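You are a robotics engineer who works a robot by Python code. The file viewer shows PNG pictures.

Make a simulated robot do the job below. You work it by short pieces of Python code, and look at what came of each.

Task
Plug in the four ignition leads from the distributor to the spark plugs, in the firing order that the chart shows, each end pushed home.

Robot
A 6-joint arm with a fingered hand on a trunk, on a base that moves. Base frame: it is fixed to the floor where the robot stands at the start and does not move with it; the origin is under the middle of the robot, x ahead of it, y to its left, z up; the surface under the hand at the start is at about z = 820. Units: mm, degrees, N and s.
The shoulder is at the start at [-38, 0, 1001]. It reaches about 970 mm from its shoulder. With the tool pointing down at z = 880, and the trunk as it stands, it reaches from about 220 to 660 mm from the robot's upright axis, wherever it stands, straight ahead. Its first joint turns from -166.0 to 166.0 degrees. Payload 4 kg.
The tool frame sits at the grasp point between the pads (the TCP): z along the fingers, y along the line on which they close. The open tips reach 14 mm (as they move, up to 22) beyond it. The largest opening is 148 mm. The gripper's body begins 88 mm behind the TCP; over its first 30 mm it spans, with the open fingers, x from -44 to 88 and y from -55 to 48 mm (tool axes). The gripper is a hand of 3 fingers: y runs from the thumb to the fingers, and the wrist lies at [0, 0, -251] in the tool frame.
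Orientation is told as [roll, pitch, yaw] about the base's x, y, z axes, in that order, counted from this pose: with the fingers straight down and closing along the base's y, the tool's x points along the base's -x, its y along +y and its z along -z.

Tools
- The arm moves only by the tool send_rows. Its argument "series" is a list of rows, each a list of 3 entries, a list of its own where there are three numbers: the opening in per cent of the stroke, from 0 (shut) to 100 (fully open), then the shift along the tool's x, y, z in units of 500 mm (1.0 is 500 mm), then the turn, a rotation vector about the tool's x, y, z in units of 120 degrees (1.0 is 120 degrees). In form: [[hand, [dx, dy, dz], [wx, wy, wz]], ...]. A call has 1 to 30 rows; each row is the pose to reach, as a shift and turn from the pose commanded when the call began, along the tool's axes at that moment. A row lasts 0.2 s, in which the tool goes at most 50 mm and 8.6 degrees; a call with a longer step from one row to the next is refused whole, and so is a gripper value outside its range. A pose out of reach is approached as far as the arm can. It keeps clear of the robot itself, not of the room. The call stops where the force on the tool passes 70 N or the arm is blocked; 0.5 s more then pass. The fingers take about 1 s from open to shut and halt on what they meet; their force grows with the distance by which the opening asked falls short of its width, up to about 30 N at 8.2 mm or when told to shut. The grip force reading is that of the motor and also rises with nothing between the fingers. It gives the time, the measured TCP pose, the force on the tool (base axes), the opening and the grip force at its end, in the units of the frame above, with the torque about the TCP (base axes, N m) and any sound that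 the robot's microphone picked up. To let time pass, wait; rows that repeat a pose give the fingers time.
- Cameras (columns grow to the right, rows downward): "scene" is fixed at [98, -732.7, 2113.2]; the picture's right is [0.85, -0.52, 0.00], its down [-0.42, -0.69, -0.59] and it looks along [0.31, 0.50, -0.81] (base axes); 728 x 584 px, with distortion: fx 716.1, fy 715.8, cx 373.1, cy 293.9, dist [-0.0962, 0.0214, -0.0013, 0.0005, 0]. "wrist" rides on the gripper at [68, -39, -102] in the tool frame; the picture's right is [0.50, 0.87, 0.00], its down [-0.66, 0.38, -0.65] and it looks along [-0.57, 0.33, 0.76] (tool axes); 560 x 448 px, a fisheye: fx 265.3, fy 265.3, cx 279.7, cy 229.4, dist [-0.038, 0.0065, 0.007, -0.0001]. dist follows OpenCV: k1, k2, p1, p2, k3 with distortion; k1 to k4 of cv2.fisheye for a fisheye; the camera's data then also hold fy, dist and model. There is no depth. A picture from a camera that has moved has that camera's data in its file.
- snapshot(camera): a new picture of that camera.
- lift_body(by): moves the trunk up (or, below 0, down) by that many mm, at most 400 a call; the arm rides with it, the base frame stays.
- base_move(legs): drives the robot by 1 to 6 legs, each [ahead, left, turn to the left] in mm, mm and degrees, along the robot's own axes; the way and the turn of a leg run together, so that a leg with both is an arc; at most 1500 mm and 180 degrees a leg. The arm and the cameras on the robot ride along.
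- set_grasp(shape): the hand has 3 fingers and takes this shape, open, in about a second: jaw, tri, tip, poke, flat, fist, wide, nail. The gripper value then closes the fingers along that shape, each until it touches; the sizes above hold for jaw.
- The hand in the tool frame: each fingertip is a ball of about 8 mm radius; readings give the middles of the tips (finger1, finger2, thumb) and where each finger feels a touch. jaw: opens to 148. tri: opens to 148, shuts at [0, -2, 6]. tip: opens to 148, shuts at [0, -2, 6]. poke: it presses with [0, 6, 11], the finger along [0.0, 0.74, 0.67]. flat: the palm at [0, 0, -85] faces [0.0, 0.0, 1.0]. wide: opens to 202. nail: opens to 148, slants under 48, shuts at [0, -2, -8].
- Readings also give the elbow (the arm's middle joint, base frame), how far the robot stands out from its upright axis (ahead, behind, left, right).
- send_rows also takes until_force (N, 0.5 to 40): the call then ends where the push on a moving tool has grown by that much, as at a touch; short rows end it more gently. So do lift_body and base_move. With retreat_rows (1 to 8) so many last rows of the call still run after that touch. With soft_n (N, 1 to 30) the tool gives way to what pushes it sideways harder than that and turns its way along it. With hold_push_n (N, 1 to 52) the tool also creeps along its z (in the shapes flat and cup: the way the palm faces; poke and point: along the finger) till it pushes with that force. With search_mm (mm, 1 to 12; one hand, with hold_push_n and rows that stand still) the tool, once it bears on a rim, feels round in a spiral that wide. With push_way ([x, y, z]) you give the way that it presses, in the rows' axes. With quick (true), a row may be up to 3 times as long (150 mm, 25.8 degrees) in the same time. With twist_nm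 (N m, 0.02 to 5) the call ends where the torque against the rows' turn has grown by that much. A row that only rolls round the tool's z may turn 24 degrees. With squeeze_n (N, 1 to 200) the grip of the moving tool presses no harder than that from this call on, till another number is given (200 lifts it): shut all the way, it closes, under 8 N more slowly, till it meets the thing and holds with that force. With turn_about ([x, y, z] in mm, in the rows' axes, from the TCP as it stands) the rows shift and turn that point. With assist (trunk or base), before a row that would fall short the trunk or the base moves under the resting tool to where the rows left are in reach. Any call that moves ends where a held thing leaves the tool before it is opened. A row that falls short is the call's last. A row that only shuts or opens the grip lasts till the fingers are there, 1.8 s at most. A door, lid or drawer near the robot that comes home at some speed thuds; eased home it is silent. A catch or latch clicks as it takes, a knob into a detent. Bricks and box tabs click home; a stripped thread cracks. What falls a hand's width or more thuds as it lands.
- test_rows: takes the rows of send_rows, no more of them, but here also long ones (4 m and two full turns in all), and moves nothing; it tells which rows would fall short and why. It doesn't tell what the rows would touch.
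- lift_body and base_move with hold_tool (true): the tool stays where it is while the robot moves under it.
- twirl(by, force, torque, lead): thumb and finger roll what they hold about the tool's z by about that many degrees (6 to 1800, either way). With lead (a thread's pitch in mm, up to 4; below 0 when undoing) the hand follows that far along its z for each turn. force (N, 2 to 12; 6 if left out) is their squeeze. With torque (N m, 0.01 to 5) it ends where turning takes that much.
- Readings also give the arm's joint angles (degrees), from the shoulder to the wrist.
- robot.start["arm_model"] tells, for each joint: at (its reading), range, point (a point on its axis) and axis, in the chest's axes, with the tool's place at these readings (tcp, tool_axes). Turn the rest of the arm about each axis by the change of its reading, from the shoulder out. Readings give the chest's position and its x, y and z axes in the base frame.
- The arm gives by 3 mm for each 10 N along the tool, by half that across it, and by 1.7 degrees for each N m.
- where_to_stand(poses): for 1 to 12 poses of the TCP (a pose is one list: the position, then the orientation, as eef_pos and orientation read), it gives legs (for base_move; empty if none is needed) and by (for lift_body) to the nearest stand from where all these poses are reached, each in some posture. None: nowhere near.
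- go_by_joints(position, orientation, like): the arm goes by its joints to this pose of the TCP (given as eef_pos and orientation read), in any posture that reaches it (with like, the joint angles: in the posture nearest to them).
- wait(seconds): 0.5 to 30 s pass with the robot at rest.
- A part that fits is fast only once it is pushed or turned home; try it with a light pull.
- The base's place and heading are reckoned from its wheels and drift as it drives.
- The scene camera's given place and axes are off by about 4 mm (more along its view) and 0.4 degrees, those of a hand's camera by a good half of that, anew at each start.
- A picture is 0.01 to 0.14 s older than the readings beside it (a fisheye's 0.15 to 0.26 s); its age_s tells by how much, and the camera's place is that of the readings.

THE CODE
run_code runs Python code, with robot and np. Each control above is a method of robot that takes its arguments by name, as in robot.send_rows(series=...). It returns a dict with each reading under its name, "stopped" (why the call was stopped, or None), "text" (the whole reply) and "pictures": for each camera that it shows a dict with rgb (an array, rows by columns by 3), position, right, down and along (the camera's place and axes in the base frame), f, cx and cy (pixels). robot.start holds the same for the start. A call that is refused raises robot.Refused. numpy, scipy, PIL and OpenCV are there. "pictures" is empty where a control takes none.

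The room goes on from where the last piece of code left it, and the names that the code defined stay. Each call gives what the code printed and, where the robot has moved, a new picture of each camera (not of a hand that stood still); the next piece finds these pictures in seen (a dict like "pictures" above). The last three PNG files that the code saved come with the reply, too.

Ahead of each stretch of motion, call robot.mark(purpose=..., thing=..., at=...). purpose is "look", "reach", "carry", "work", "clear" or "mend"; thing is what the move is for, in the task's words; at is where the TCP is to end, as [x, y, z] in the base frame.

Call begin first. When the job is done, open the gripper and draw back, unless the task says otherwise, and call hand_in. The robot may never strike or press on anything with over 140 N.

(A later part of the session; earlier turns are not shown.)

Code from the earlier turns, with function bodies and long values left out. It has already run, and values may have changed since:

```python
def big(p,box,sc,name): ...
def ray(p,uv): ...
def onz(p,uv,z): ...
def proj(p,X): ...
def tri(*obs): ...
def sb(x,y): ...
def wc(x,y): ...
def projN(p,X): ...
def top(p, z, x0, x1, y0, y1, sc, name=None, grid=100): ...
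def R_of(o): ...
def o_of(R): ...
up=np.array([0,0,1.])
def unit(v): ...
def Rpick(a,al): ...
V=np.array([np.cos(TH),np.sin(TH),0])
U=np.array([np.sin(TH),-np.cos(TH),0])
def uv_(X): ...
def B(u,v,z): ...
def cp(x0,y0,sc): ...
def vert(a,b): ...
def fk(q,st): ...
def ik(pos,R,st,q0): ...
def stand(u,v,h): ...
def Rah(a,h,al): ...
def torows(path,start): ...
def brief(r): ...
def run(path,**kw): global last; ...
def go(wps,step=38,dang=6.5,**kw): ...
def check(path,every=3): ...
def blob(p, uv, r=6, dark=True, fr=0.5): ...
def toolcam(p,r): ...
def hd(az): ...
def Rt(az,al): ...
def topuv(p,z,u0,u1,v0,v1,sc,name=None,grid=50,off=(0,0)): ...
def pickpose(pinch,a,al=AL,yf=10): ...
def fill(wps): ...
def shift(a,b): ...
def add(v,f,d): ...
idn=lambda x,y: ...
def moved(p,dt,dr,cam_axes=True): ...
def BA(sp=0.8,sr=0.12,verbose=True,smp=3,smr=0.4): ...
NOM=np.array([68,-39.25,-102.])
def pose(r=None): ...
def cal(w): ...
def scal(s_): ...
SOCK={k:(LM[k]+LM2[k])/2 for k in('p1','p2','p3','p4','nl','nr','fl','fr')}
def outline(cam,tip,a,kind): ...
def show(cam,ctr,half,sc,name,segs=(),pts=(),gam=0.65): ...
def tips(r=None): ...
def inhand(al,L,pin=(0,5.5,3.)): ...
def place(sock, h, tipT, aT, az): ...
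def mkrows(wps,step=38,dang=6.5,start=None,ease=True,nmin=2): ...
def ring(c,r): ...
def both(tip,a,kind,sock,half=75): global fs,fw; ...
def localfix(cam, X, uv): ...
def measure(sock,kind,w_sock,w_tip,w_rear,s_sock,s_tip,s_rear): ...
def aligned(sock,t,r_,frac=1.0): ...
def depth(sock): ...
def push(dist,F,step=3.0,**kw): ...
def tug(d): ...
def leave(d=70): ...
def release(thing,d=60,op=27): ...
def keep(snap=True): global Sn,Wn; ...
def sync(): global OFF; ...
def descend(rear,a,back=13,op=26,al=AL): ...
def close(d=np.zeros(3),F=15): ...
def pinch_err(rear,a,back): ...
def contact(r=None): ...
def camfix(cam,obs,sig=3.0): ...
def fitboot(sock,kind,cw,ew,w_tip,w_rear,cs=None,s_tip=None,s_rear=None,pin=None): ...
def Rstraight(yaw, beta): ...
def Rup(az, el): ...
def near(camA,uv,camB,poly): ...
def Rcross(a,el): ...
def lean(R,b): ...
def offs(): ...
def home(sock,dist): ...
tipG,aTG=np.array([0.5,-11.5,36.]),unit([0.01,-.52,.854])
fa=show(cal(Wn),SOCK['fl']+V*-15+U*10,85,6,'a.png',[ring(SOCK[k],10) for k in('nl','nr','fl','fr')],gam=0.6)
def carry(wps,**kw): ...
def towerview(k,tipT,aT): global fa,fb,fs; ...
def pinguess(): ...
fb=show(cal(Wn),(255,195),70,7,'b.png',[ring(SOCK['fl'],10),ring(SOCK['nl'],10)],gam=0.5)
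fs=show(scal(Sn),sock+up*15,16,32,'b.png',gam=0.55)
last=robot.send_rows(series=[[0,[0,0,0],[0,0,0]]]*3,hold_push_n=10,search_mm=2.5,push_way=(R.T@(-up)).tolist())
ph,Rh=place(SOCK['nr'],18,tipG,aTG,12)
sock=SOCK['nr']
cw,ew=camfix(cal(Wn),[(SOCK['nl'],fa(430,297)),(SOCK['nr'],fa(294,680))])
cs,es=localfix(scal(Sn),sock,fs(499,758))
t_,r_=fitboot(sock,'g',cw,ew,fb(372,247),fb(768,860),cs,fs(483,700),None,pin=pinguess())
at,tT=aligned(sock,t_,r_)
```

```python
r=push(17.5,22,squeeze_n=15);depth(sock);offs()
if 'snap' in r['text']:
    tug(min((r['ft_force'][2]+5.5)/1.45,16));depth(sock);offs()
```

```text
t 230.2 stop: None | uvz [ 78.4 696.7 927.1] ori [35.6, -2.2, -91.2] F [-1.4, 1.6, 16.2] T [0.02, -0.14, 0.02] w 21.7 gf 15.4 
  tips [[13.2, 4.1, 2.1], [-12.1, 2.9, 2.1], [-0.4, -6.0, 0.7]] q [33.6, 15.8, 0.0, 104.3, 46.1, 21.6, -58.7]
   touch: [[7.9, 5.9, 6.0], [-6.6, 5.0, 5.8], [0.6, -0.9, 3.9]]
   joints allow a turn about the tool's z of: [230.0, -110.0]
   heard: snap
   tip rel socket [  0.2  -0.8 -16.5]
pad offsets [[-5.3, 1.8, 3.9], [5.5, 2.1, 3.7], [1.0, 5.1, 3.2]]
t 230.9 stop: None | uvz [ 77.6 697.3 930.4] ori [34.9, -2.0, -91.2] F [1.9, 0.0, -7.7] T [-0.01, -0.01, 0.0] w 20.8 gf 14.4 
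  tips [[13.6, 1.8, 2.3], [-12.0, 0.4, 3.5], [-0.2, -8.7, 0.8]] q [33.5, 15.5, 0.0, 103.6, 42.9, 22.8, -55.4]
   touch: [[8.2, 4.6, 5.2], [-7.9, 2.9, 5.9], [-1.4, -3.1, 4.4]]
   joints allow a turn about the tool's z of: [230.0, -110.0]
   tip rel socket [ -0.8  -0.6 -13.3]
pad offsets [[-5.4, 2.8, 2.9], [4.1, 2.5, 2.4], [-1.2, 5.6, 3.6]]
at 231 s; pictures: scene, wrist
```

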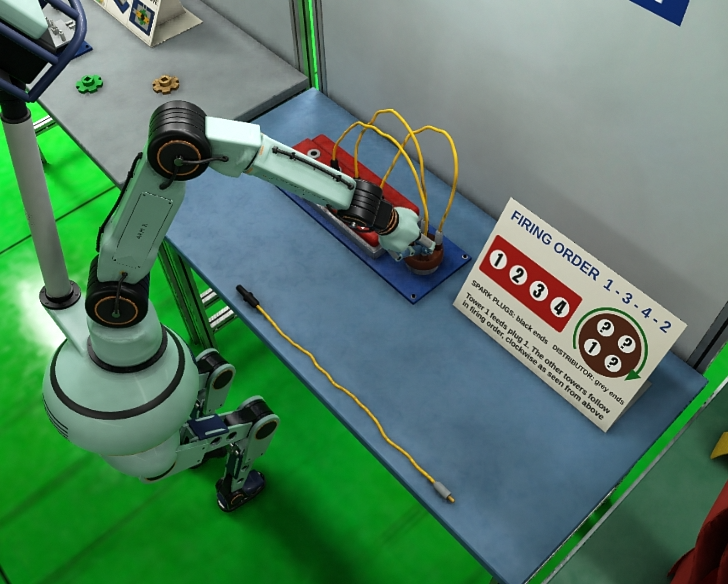

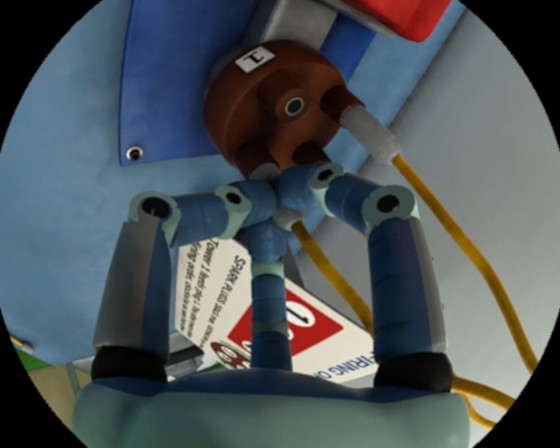

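```python
release("grey end in the near right tower",d=55,op=24)
keep();sync()
topuv(scal(Sn),830,-220,-40,300,440,5,'a.png',grid=20)
big(Sn,(320,90,480,290),5,'b.png')
topuv(scal(Sn),830,380,560,300,440,5,'c.png',grid=20)
```

```text
t 233.3 stop: None | uvz [ 68.9 667.5 988.8] ori [35.0, -2.2, -91.2] F [-0.4, -0.5, 0.6] T [0.02, 0.0, -0.02] w 34.9 gf 0.1 
  tips [[22.2, 12.0, 6.1], [-22.1, 13.1, 6.1], [-0.7, -25.1, 6.3]] q [35.7, 7.2, 0.0, 105.8, 37.2, 28.5, -50.2]
   joints allow a turn about the tool's z of: [220.0, -120.0]
cam in tool [  65.   -39.  -103.8] # 48
at 233 s; pictures: scene, wrist, a.png, b.png, c.png
```

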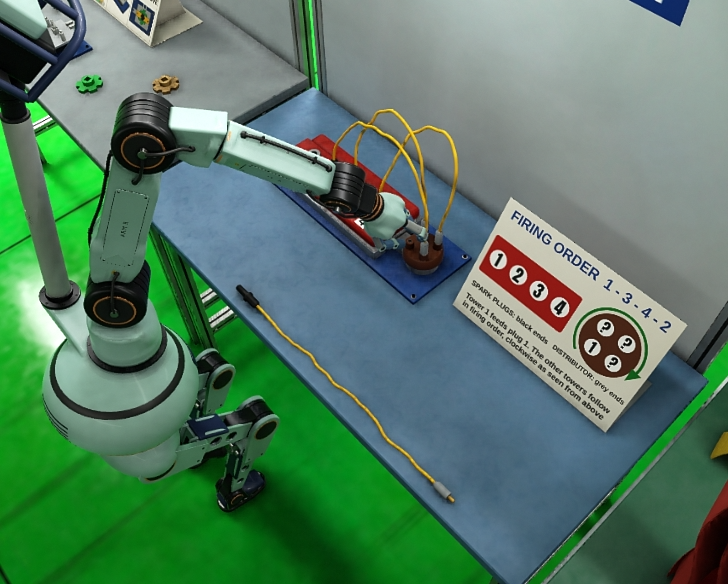

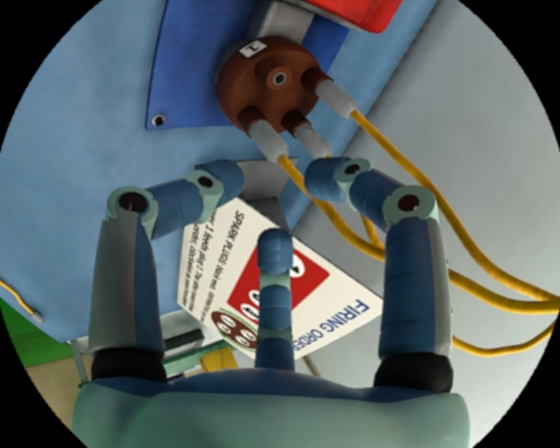

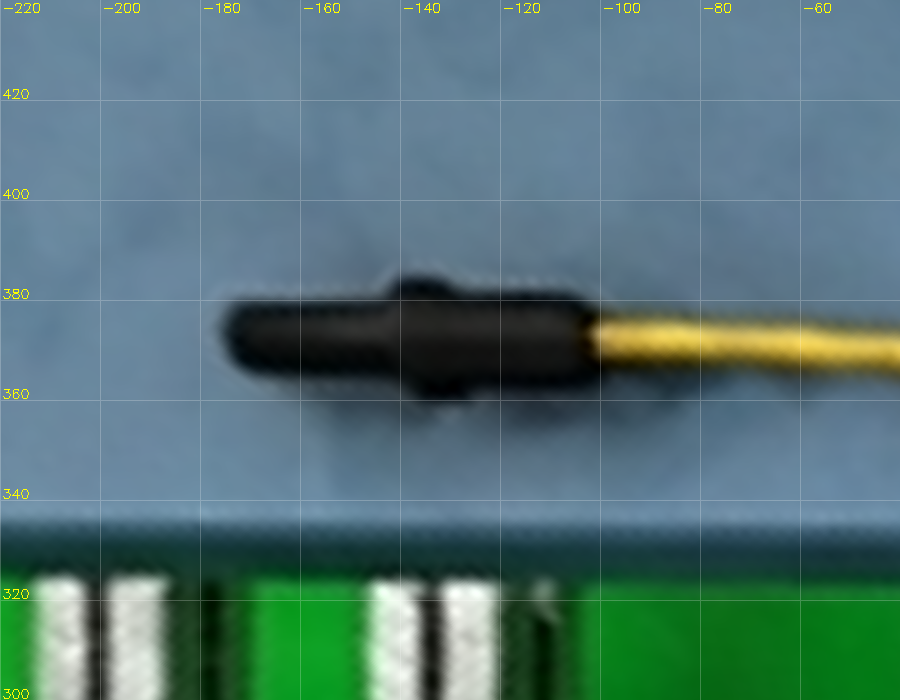

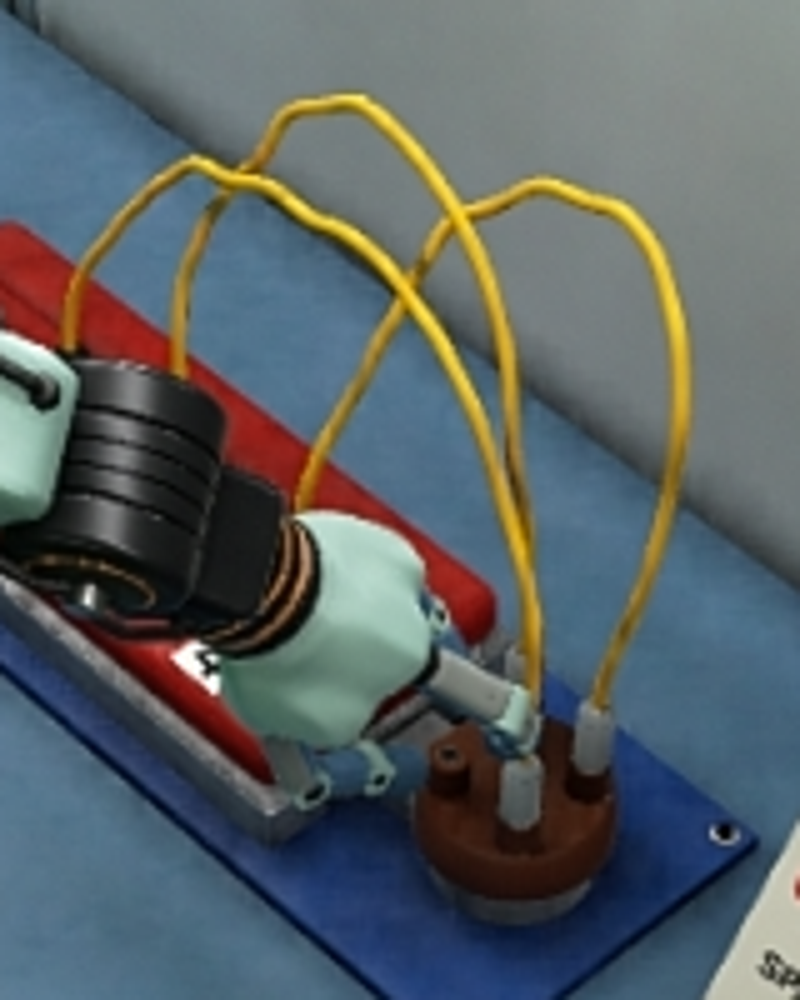

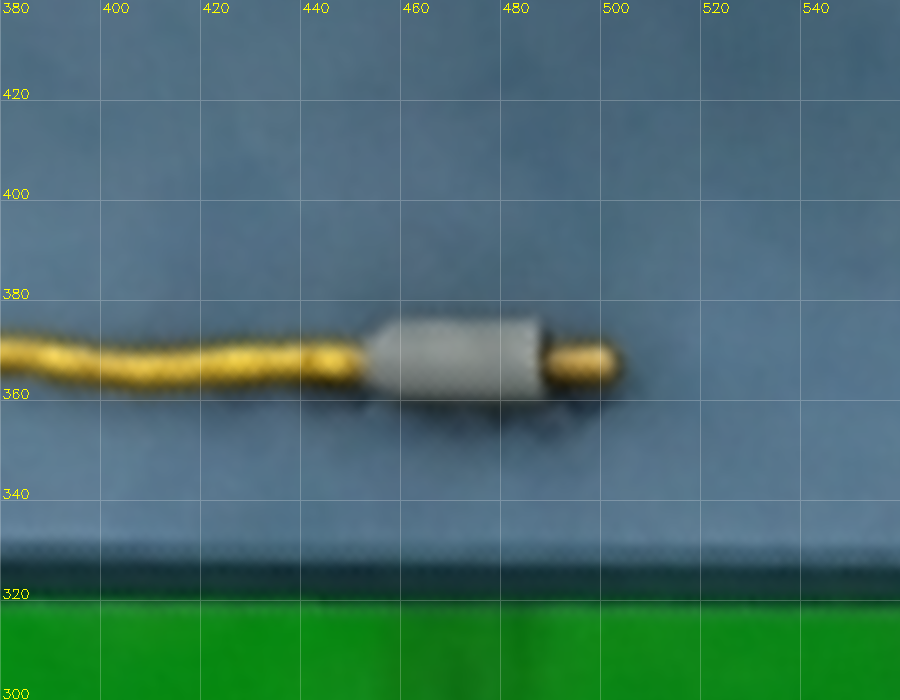

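```python
rear=B(-99.5,371.7,830);a=-U
pK,RK=pickpose(rear+a*12,a,yf=13)
path=mkrows(fill([(B(50,590,1000),None,26),(B(-30,450,965),None,27),(pK+up*45-a*8,RK,26)]),step=40,dang=7.5)
print(len(path));check(path,2)
q=np.array(last['joint angles'])
for p_,R_,h in path: q,_=ik(p_,R_,last,q)
print(ik(pK-up*6,RK,last,q))
r=robot.test_rows(series=torows(path+[(pK-up*6,RK,26)],pose()));print(r['text'])
```

```text
18
0 [ 69.1 654.6 993.1] [ 36.4   6.6   0.  105.3  33.8  31.9 -44.8] 0.0 wrist [  35.3  523.6 1204.5]
2 [ 56.4 609.7 999.3] [ 39.    4.6   0.  103.9  26.9  45.2 -30. ] 0.0 wrist [  45.3  511.  1229.8]
4 [ 41.  566.5 998.8] [ 41.7   4.1   0.  103.3  25.   57.1 -20.3] 0.0 wrist [  59.1  498.6 1239.8]
6 [ 19.5 524.3 991.3] [ 44.3   4.2   0.  104.7  25.2  66.8 -12.9] 0.0 wrist [  71.7  483.9 1233.5]
8 [ -5.4 484.7 979.1] [ 46.8   5.    0.  107.7  26.4  74.4  -6.7] 0.0 wrist [  83.5  466.5 1213.1]
10 [-30.5 449.3 964.7] [ 49.3   6.8   0.  111.6  28.   80.3  -1.4] 0.0 wrist [  95.6  446.9 1181.7]
12 [-55.7 418.4 944.5] [ 51.7  10.    0.  116.4  30.1  84.    3. ] 0.0 wrist [ 105.6  424.1 1136.7]
14 [-82.6 391.  916. ] [ 53.8  15.1   0.  122.   32.5  85.1   6.2] 0.0 wrist [ 109.6  396.9 1077.3]
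16 [-103.6  373.   891.3] [ 55.1  20.4   0.  126.1  34.6  84.7   7.8] 0.0 wrist [ 107.9  373.7 1026.4]
17 [-105.3  371.7  889.2] [ 55.2  20.9   0.  126.5  34.8  84.6   7.9] 0.0 wrist [ 107.6  371.7 1022.2]
(array([ 53.4,  27.7,   0. , 127.6,  37.1,  77.7,   3.9]), 0.0)
every row is in reach
fingertips at the last pose, as now bent (base frame): [[364.0, 186.0, 825.0], [321.0, 177.0, 825.0], [339.0, 201.0, 857.0]]
at 233 s; pictures: scene, wrist
```

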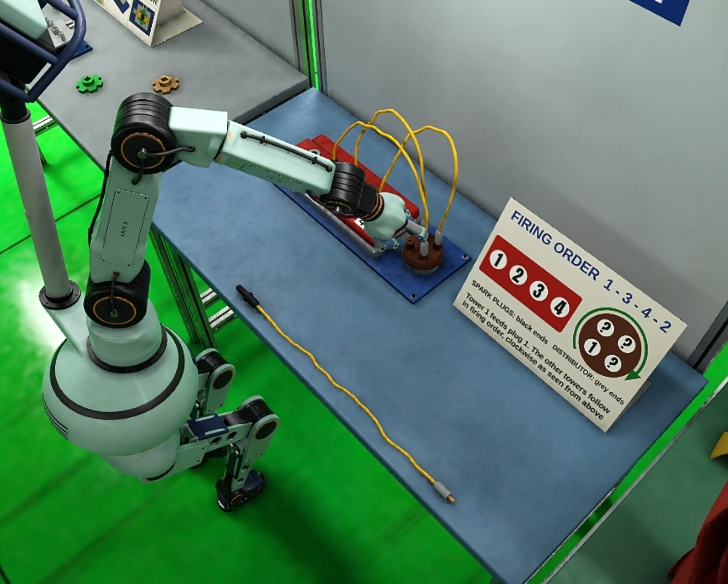

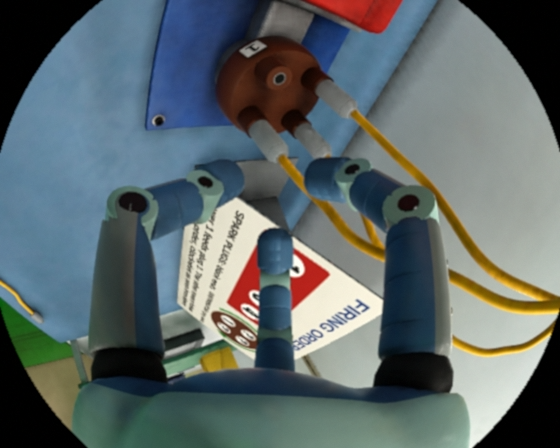

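```python
robot.mark(purpose="reach",thing="black end of the fourth lead",at=(pK-up*5).tolist())
run(path);keep();sync()
topuv(cal(Wn),830.5,-190,-70,330,410,8,'a.png',grid=10)
```

```text
t 237.2 stop: None | uvz [-104.5  369.9  892.1] ori [-58.1, 0.1, -168.9] F [0.0, -0.4, 0.6] T [-0.03, 0.0, -0.01] w 38.7 gf 0.0 
  tips [[24.3, 13.7, 5.9], [-24.4, 12.7, 6.2], [-0.4, -27.2, 5.6]] q [55.4, 20.7, 0.0, 126.6, 34.7, 84.9, 7.8]
   joints allow a turn about the tool's z of: [160.0, -180.0]
cam in tool [ 69.  -38.9 -99.7] # 49
at 237 s; pictures: scene, wrist, a.png
```

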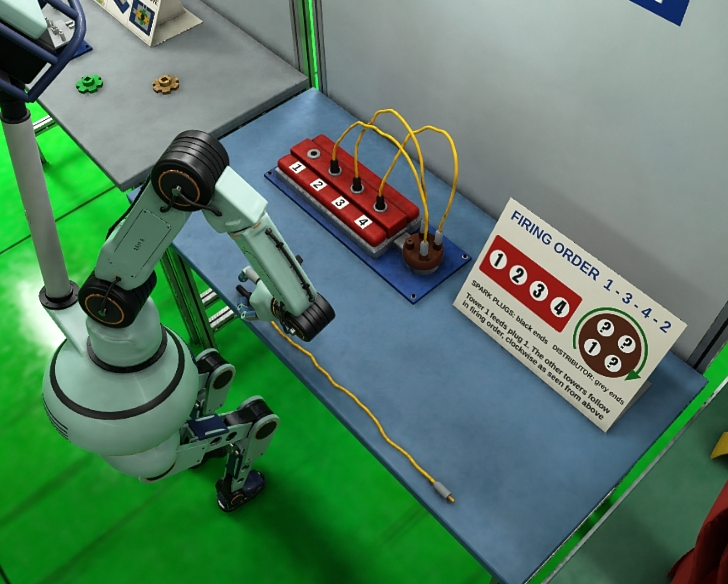

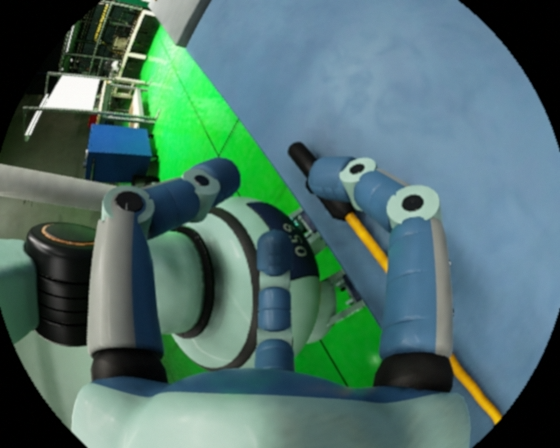

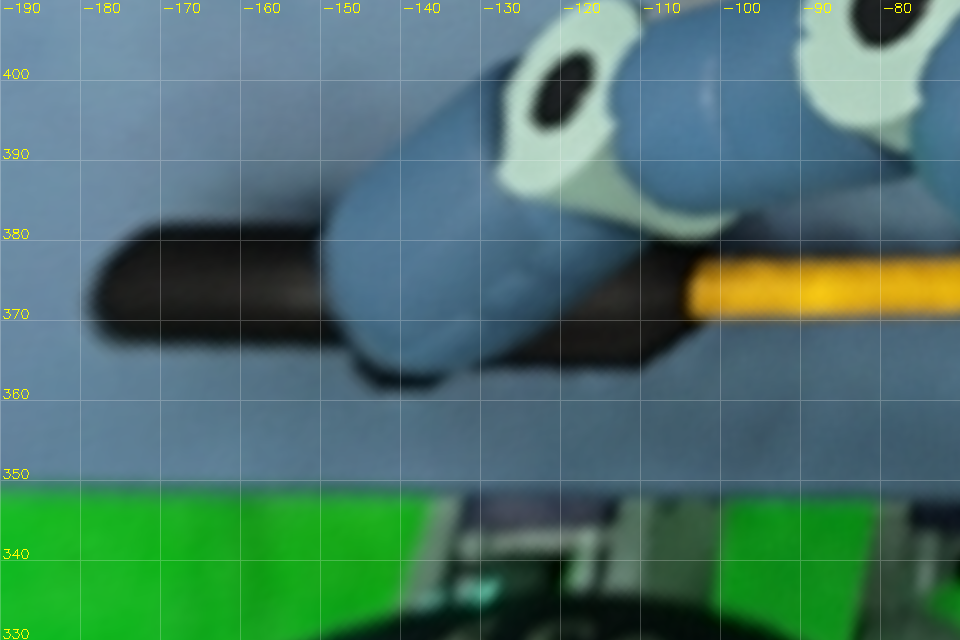

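```python
rear=B(-102.5,373.9,830.5);a=unit(-U+V*0.006)
descend(rear,a,back=12);keep();sync()
e=pinch_err(rear,a,12.5)
show(cal(Wn),rear+a*25,80,6,'c.png',outline(cal(Wn),rear+71.5*a,a,'k'),tips())
```

```text
t 240.0 stop: stopped in row 7: the force on the tool changed by as much as was asked; the commanded pose now lies on the row's line, as far along as the tool got | uvz [-117.3  375.   841.2] ori [-58.1, -0.1, -169.4] F [-1.0, 0.3, 1.1] T [-0.02, -0.03, 0.03] w 38.7 gf 0.1 
  tips [[23.7, 13.1, 5.7], [-24.4, 12.7, 6.2], [-0.4, -27.2, 5.6]] q [53.1, 26.9, 0.0, 128.0, 37.6, 78.1, 4.4]
   touch: [[25.7, 19.2, 11.2], [-27.9, 20.0, 11.0], -]
   joints allow a turn about the tool's z of: [160.0, -170.0]
   stopped in row 7: the force on the tool changed by as much as was asked; the commanded pose now lies on the row's line, as far along as the tool got
cam in tool [  67.2  -42.2 -103.4] # 50
pinch error [0.9 0.1 0. ]
at 240 s; pictures: scene, wrist, c.png
```

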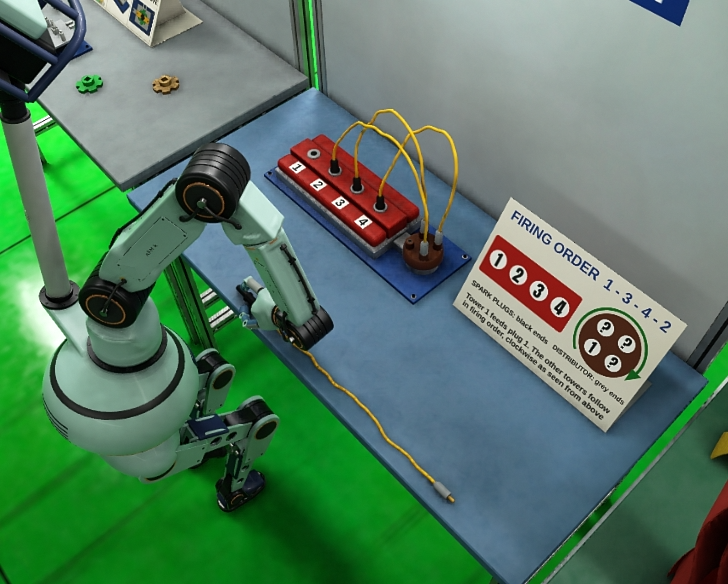

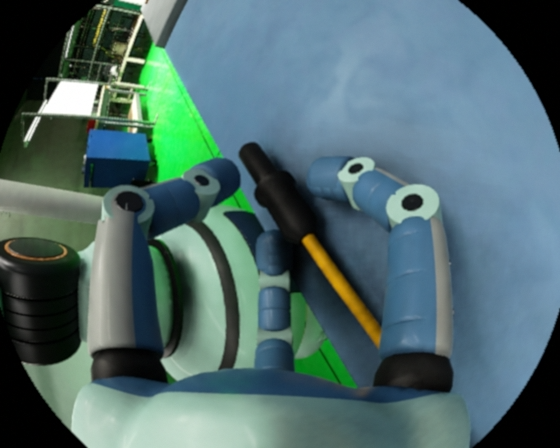

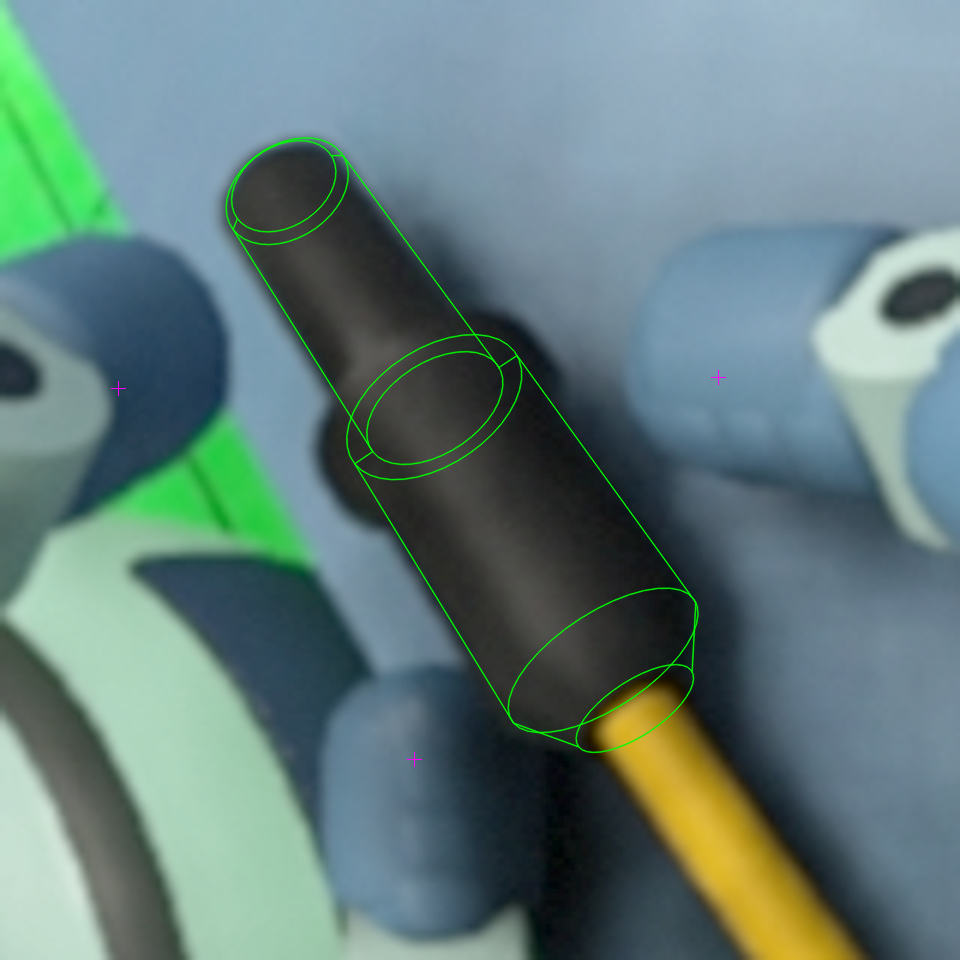

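```python
tipK2=np.array([1.0,-21.2,54.3]);aTK2=unit(np.array([1.0,-36,61.3]))
ph,Rh=place(SOCK['p1'],18,tipK2,aTK2,62)
p,R=pose()
wp=lambda p,R:[(p+up*40-U*8+V*8,R,0),(B(-230,480,955),None,0),(B(-335,630,988),None,0),(ph,Rh,0)]
path=mkrows(fill(wp(p,R)),step=36,dang=7.6);print(len(path));check(path,2)
for p_,R_,h in path[::2]: print('tip',uv_(p_+R_@tipK2),'axis',uv_(R_@aTK2*100),'cam',uv_(p_+R_@NOM))
close(np.clip(e,-3,3));offs()
```

```text
16
0 [-120.1  376.7  862.8] [ 52.8  23.7   0.  128.4  37.4  80.2   6.3] 0.0 wrist [ 93.  375.4 995.4]
2 [-146.   400.6  910.5] [ 46.6   9.6   0.  130.5  38.4  79.1  14. ] 0.0 wrist [  44.7  402.1 1073.7]
4 [-196.6  446.2  940.7] [ 30.6  -3.3   0.  130.   38.2  70.1  29.1] 0.0 wrist [ -49.3  448.  1143.9]
6 [-244.2  495.5  960.6] [ 11.5  -7.9   0.  124.4  28.5  59.8  50.4] 0.0 wrist [-148.3  492.7 1192.5]
8 [-292.7  548.9  976.9] [ -7.   -4.6   0.  114.2   8.9  55.7  75.7] 0.0 wrist [-253.   536.9 1224.4]
10 [-329.1  606.8  987. ] [-19.5   4.1   0.  101.2 -10.9  60.3  93.6] 0.0 wrist [-346.8  581.4 1236.1]
12 [-337.6  668.5  985.7] [-24.8  14.5   0.   88.6 -26.5  66.9 100.2] 0.0 wrist [-410.6  626.6 1222.2]
14 [-333.8  721.9  977.3] [-26.2  23.5   0.   78.6 -36.8  71.3 101. ] 0.0 wrist [-444.7  666.  1195.5]
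15 [-333.   726.2  976.4] [-26.2  24.2   0.   77.8 -37.6  71.6 101. ] 0.0 wrist [-446.7  669.2 1192.8]
tip [-177.4  378.1  852.1] axis [-99.9   2.1  -2.6] cam [-53.7 444.4 949.9]
tip [-201.   400.2  891.3] axis [-98.4  -1.5 -17.6] cam [ -96.4  467.3 1008.8]
tip [-245.6  444.   909.1] axis [-91.4  -5.9 -40.2] cam [-175.8  509.2 1051. ]
tip [-284.3  492.5  918.4] axis [-79.   -8.4 -60.7] cam [-253.7  552.5 1075.6]
tip [-321.7  546.5  926.4] axis [-62.1  -8.9 -77.9] cam [-332.4  598.  1089.1]
tip [-345.4  605.9  931. ] axis [-41.7  -7.4 -90.6] cam [-396.9  646.4 1089. ]
tip [-340.5  670.3  927.5] axis [-19.   -4.  -98.1] cam [-429.7  697.8 1070.8]
tip [-326.6  726.1  919.6] axis [  -1.4   -0.3 -100. ] cam [-440.7  743.2 1045.8]
t 241.1 stop: None | uvz [-115.8  373.2  842.3] ori [-58.1, -0.1, -169.4] F [0.2, -0.1, -1.1] T [-0.02, -0.02, -0.01] w 26.6 gf 14.8 
  tips [[15.3, 6.6, 2.9], [-14.9, 7.1, 3.0], [-0.1, -14.7, 3.0]] q [53.2, 27.6, 0.0, 127.5, 37.6, 77.8, 4.1]
   touch: [[9.3, 5.5, 3.5], [-10.1, 4.6, 3.3], [0.4, -10.8, 5.2]]
   joints allow a turn about the tool's z of: [160.0, -170.0]
pad offsets [[-6.0, -1.1, 0.6], [4.8, -2.5, 0.3], [0.5, 3.9, 2.2]]
at 241 s; pictures: scene, wrist
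```

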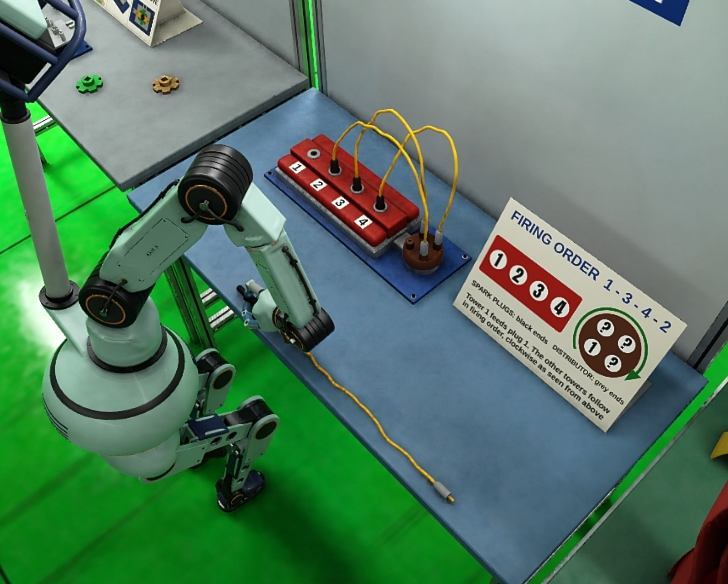

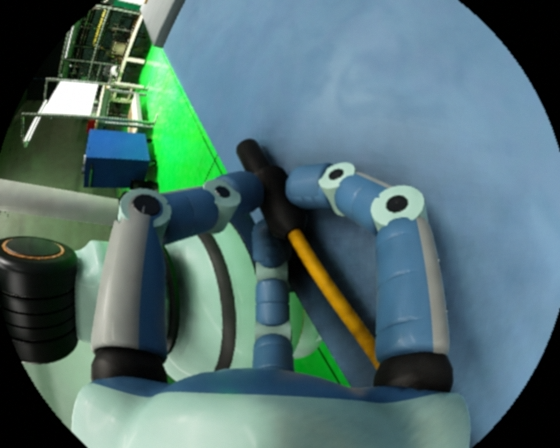

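```python
robot.mark(purpose="carry",thing="black end of the fourth lead to spark plug 1",at=ph.tolist())
p,R=pose()
carry(wp(p,R),step=30,dang=6.5)
keep();sync();offs();p,R=pose()
both(p+R@tipK2,R@aTK2,'k',SOCK['p1'])
```

```text
t 245.4 stop: None | uvz [-332.9  726.9  976.7] ori [30.4, -0.8, -141.0] F [0.0, -0.7, -0.7] T [0.02, -0.03, -0.02] w 26.7 gf 14.4 
  tips [[14.7, 8.3, 3.3], [-14.5, 9.2, 2.6], [-0.2, -14.5, 3.4]] q [-26.0, 24.3, 0.0, 78.3, -37.8, 71.1, 101.2]
   touch: [[10.5, 6.1, 3.3], [-10.1, 6.6, 2.9], [0.3, -8.7, 5.5]]
   joints allow a turn about the tool's z of: [70.0, -270.0]
cam in tool [ 67.1 -39.4 -99.9] # 51
pad offsets [[-4.2, -2.2, 0.0], [4.4, -2.6, 0.3], [0.5, 5.8, 2.1]]
at 246 s; pictures: scene, wrist, a.png, b.png
```

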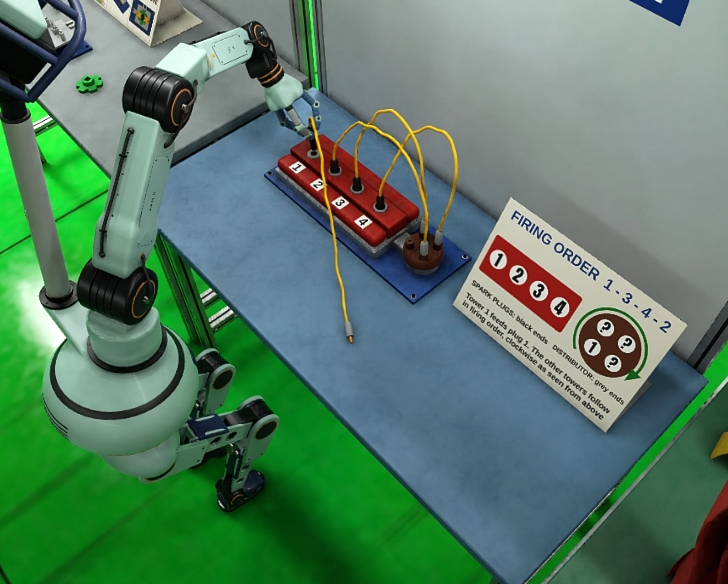

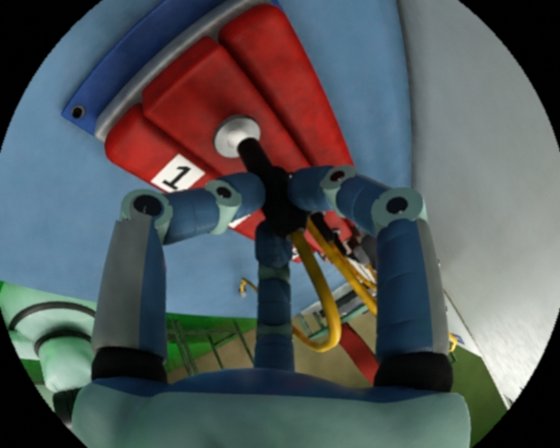

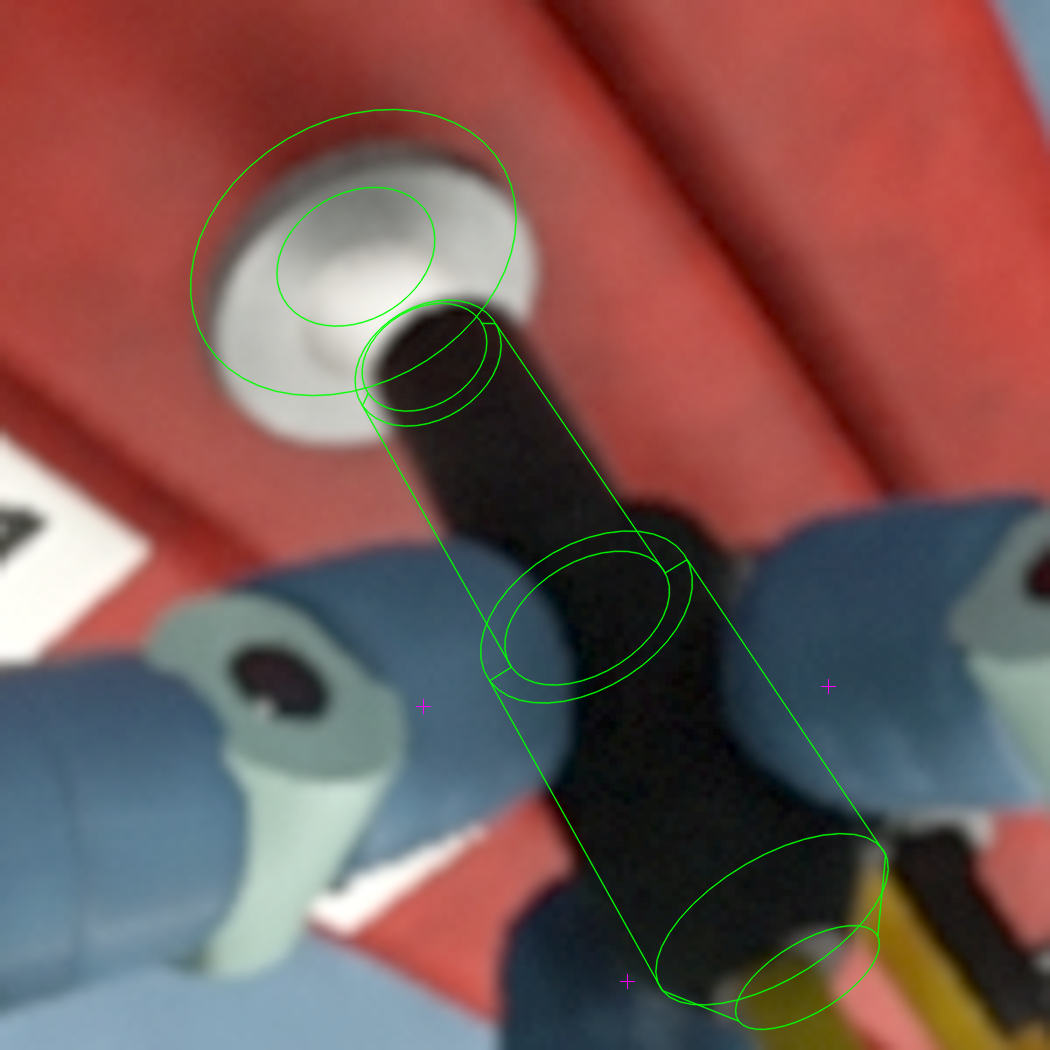

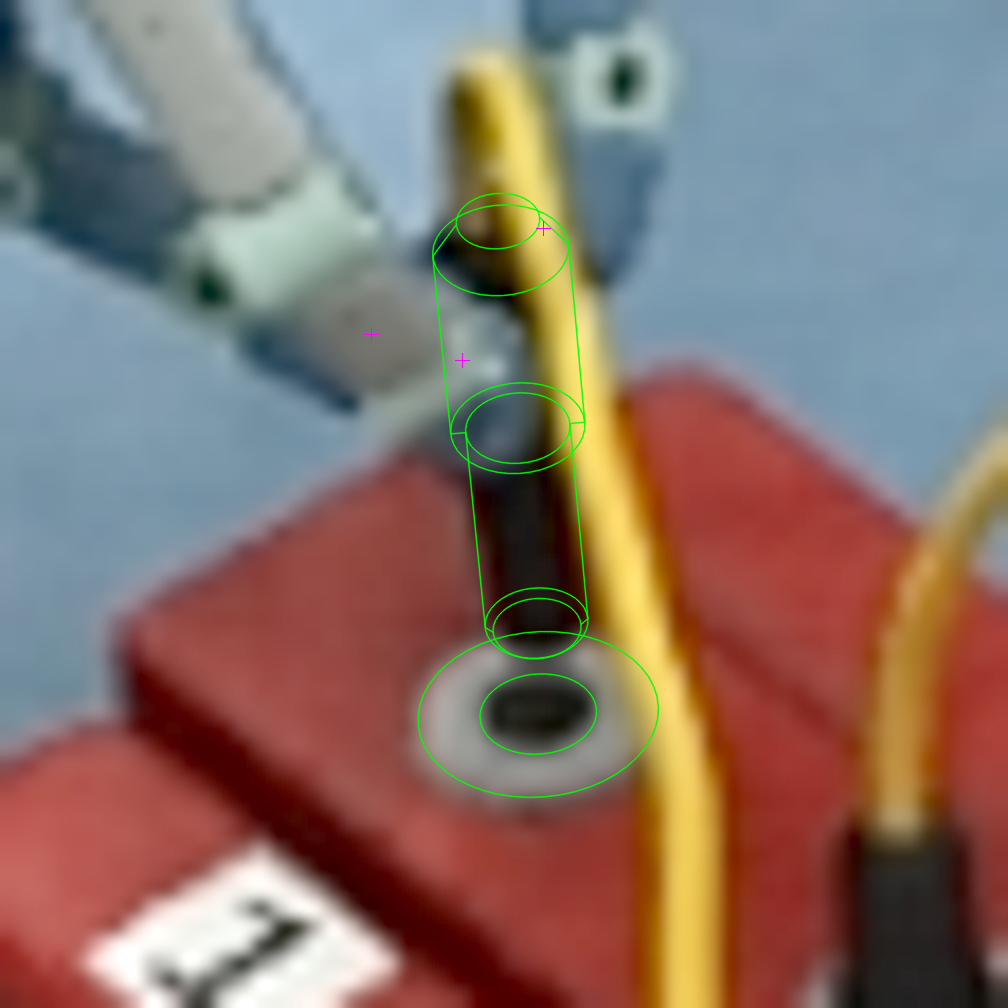

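```python
sock=SOCK['p1']
t_,r_,cw,cs=measure(sock,'k',(378,307),(438,358),(785,985),(535,718),(535,622),(484,222))
at,tT=aligned(sock,t_,r_)
robot.mark(purpose="work",thing="black end into spark plug 1",at=at(-35)[0].tolist())
run([at(h) for h in (11,6,4.5)],until_force=4);depth(sock)
keep();sync();depth(sock);p,R=pose()
fw=show(cal(Wn),sock+up*4,32,16,'a.png',gam=0.5)
fs=show(scal(Sn),sock+up*15,16,32,'b.png',gam=0.55)
```

```text
cam shifts [-3.9  1.4 -3.4] [-0.1  0.6  0.4]
tip-sock [-2.3  2.9 14.2] [0.3, 0.3] rear-sock [-3.2  0.9 85.2] [0.8, 0.8] len 71.1 lean deg [0.7 1.6]
tip in tool [  2.  -19.9  53.8] rear in tool [-0.3 14.5 -8.4]
t 246.8 stop: None | uvz [-327.7  725.2  964.4] ori [29.3, -1.7, -140.8] F [0.9, 0.2, -0.4] T [0.09, -0.02, 0.0] w 26.7 gf 14.8 
  tips [[13.1, 8.2, 2.8], [-14.5, 9.2, 2.6], [-0.2, -14.5, 3.4]] q [-25.3, 24.7, 0.0, 78.5, -36.5, 70.6, 100.0]
   touch: [[10.5, 6.2, 3.0], [-9.9, 5.2, 2.3], [0.0, -8.7, 6.3]]
   joints allow a turn about the tool's z of: [70.0, -270.0]
   tip rel socket [1.1 0.2 3.6]
cam in tool [  70.3  -39.3 -102.6] # 52
   tip rel socket [-0.3  2.1  4. ]
at 247 s; pictures: scene, wrist, a.png, b.png
```

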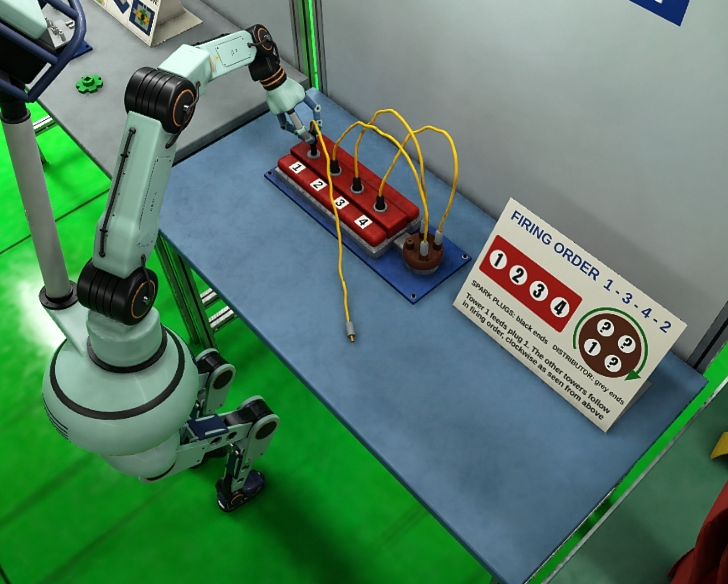

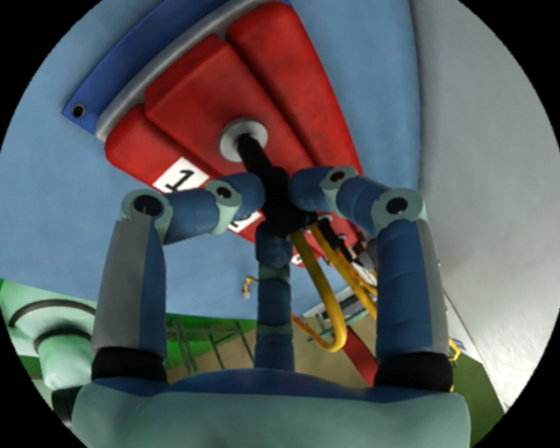

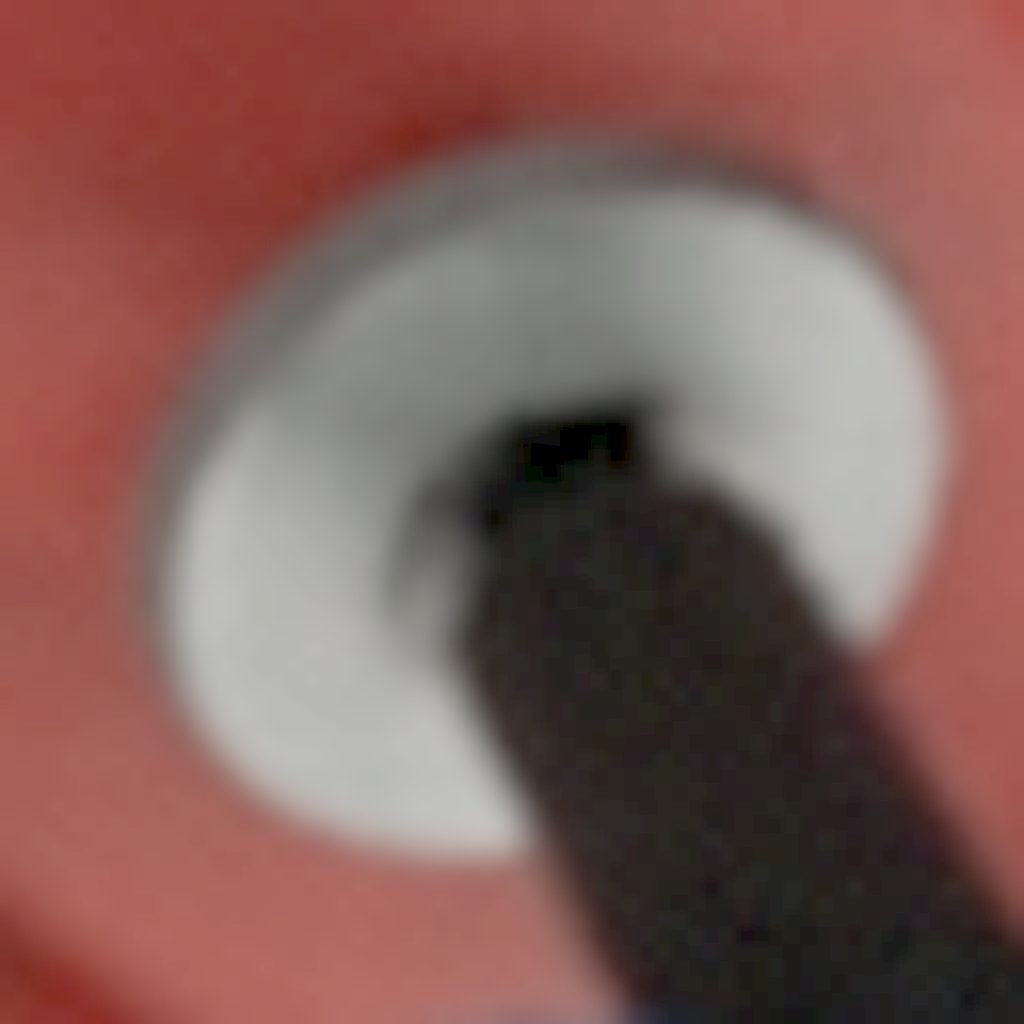

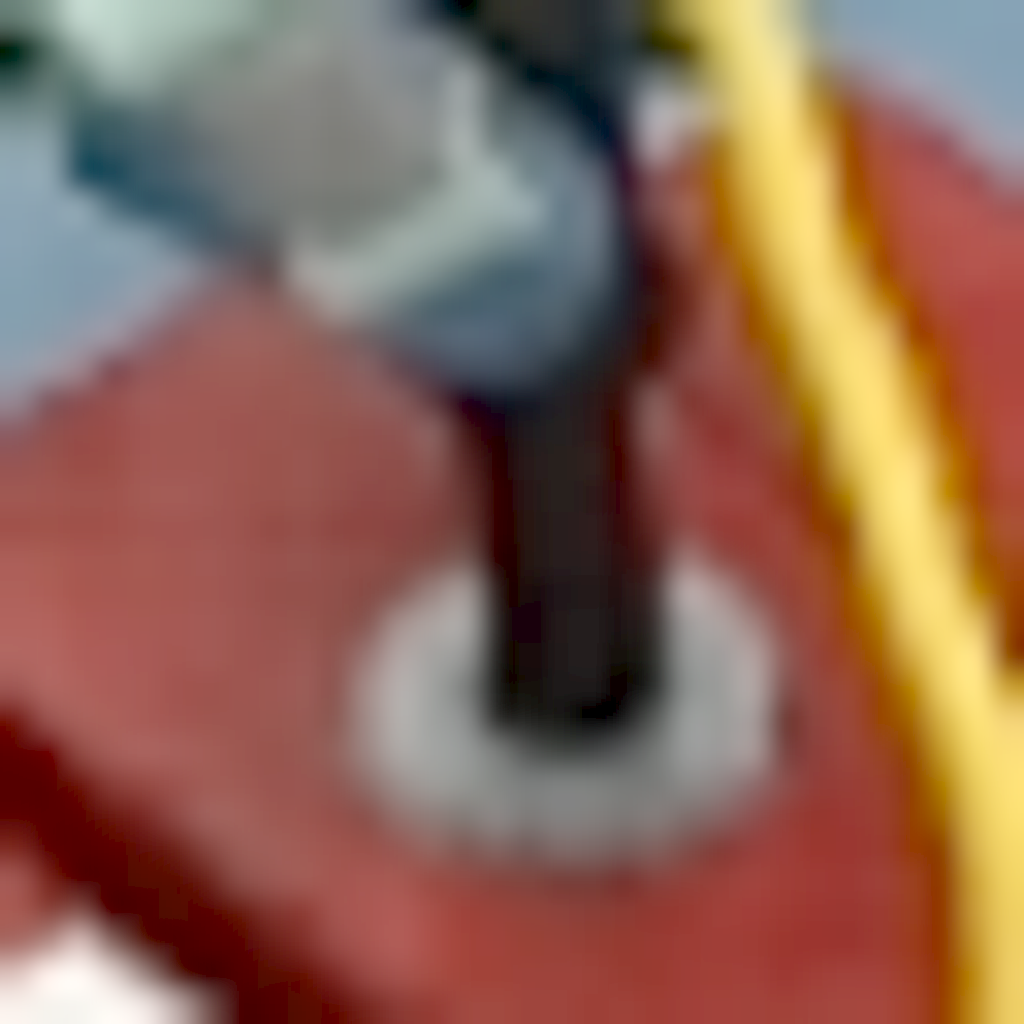

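```python
p,R=pose();d=-0.65*U-0.65*V
tT=R.T@(sock-d+up*4.3-p)
run([(p+d+up*h,R,0) for h in (-2,-4.5,-8,-12,-16,-20,-24,-27)],until_force=5);depth(sock)
```

```text
t 250.6 stop: stopped in row 8: the force on the tool changed by as much as was asked; the commanded pose now lies on the row's line, as far along as the tool got | uvz [-331.   725.9  946.8] ori [29.2, -1.7, -140.9] F [0.8, 0.0, -1.0] T [0.02, -0.02, 0.0] w 27.4 gf 15.2 
  tips [[15.1, 8.2, 3.3], [-13.4, 8.0, 3.1], [-0.2, -14.5, 3.4]] q [-25.2, 25.7, 0.0, 79.9, -37.0, 68.6, 101.4]
   touch: [[9.7, 6.5, 3.6], [-9.7, 5.8, 2.9], [0.1, -9.2, 6.7]]
   joints allow a turn about the tool's z of: [70.0, -270.0]
   stopped in row 8: the force on the tool changed by as much as was asked; the commanded pose now lies on the row's line, as far along as the tool got
   tip rel socket [ -1.3  -0.6 -13.8]
at 251 s; pictures: scene, wrist
```

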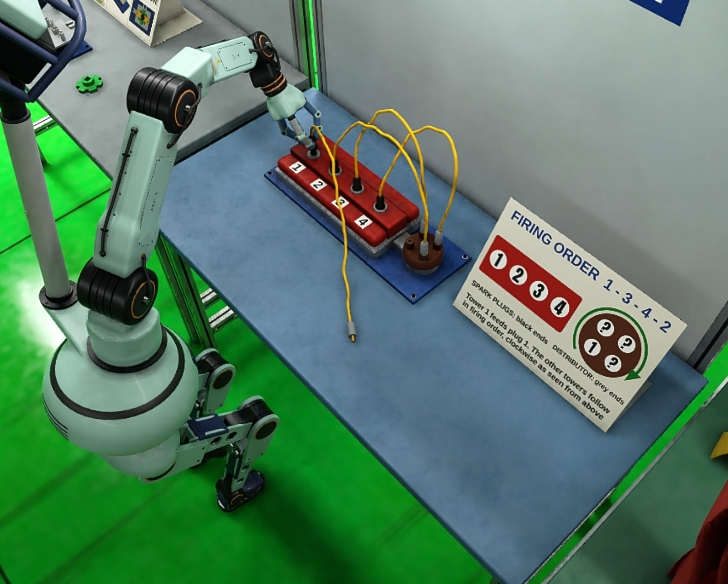

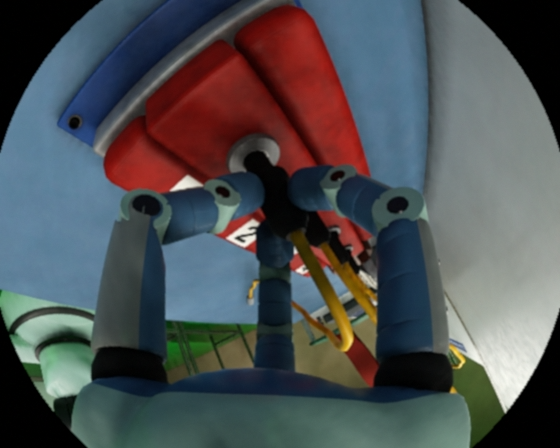

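```python
home(sock,31)
```

```text
t 253.1 stop: None | uvz [-330.6  726.2  924.2] ori [29.5, -1.3, -140.8] F [-0.7, -1.2, 13.7] T [-0.05, -0.08, 0.01] w 27.1 gf 14.9 
  tips [[13.8, 10.4, 3.4], [-15.5, 10.1, 1.7], [-0.5, -13.2, 1.2]] q [-25.1, 27.1, 0.0, 81.6, -38.1, 66.0, 103.6]
   touch: [[10.4, 7.2, 1.7], [-10.6, 7.6, 1.2], [0.1, -8.3, 6.1]]
   joints allow a turn about the tool's z of: [70.0, -270.0]
   heard: snap
   tip rel socket [ -0.8   0.3 -36.4]
t 254.0 stop: None | uvz [-330.6  727.6  927.5] ori [29.2, -1.6, -140.9] F [1.9, -2.5, -6.9] T [0.08, 0.0, 0.01] w 27.7 gf 15.3 
  tips [[15.1, 7.4, 2.6], [-15.1, 8.1, 3.9], [0.0, -15.0, 2.9]] q [-25.0, 26.8, 0.0, 81.3, -37.6, 66.5, 102.9]
   touch: [[10.0, 6.1, 1.8], [-9.7, 5.6, 2.1], [-0.4, -9.3, 5.7]]
   joints allow a turn about the tool's z of: [70.0, -270.0]
   tip rel socket [ -0.9   1.2 -33.1]
at 254 s; pictures: scene, wrist
```

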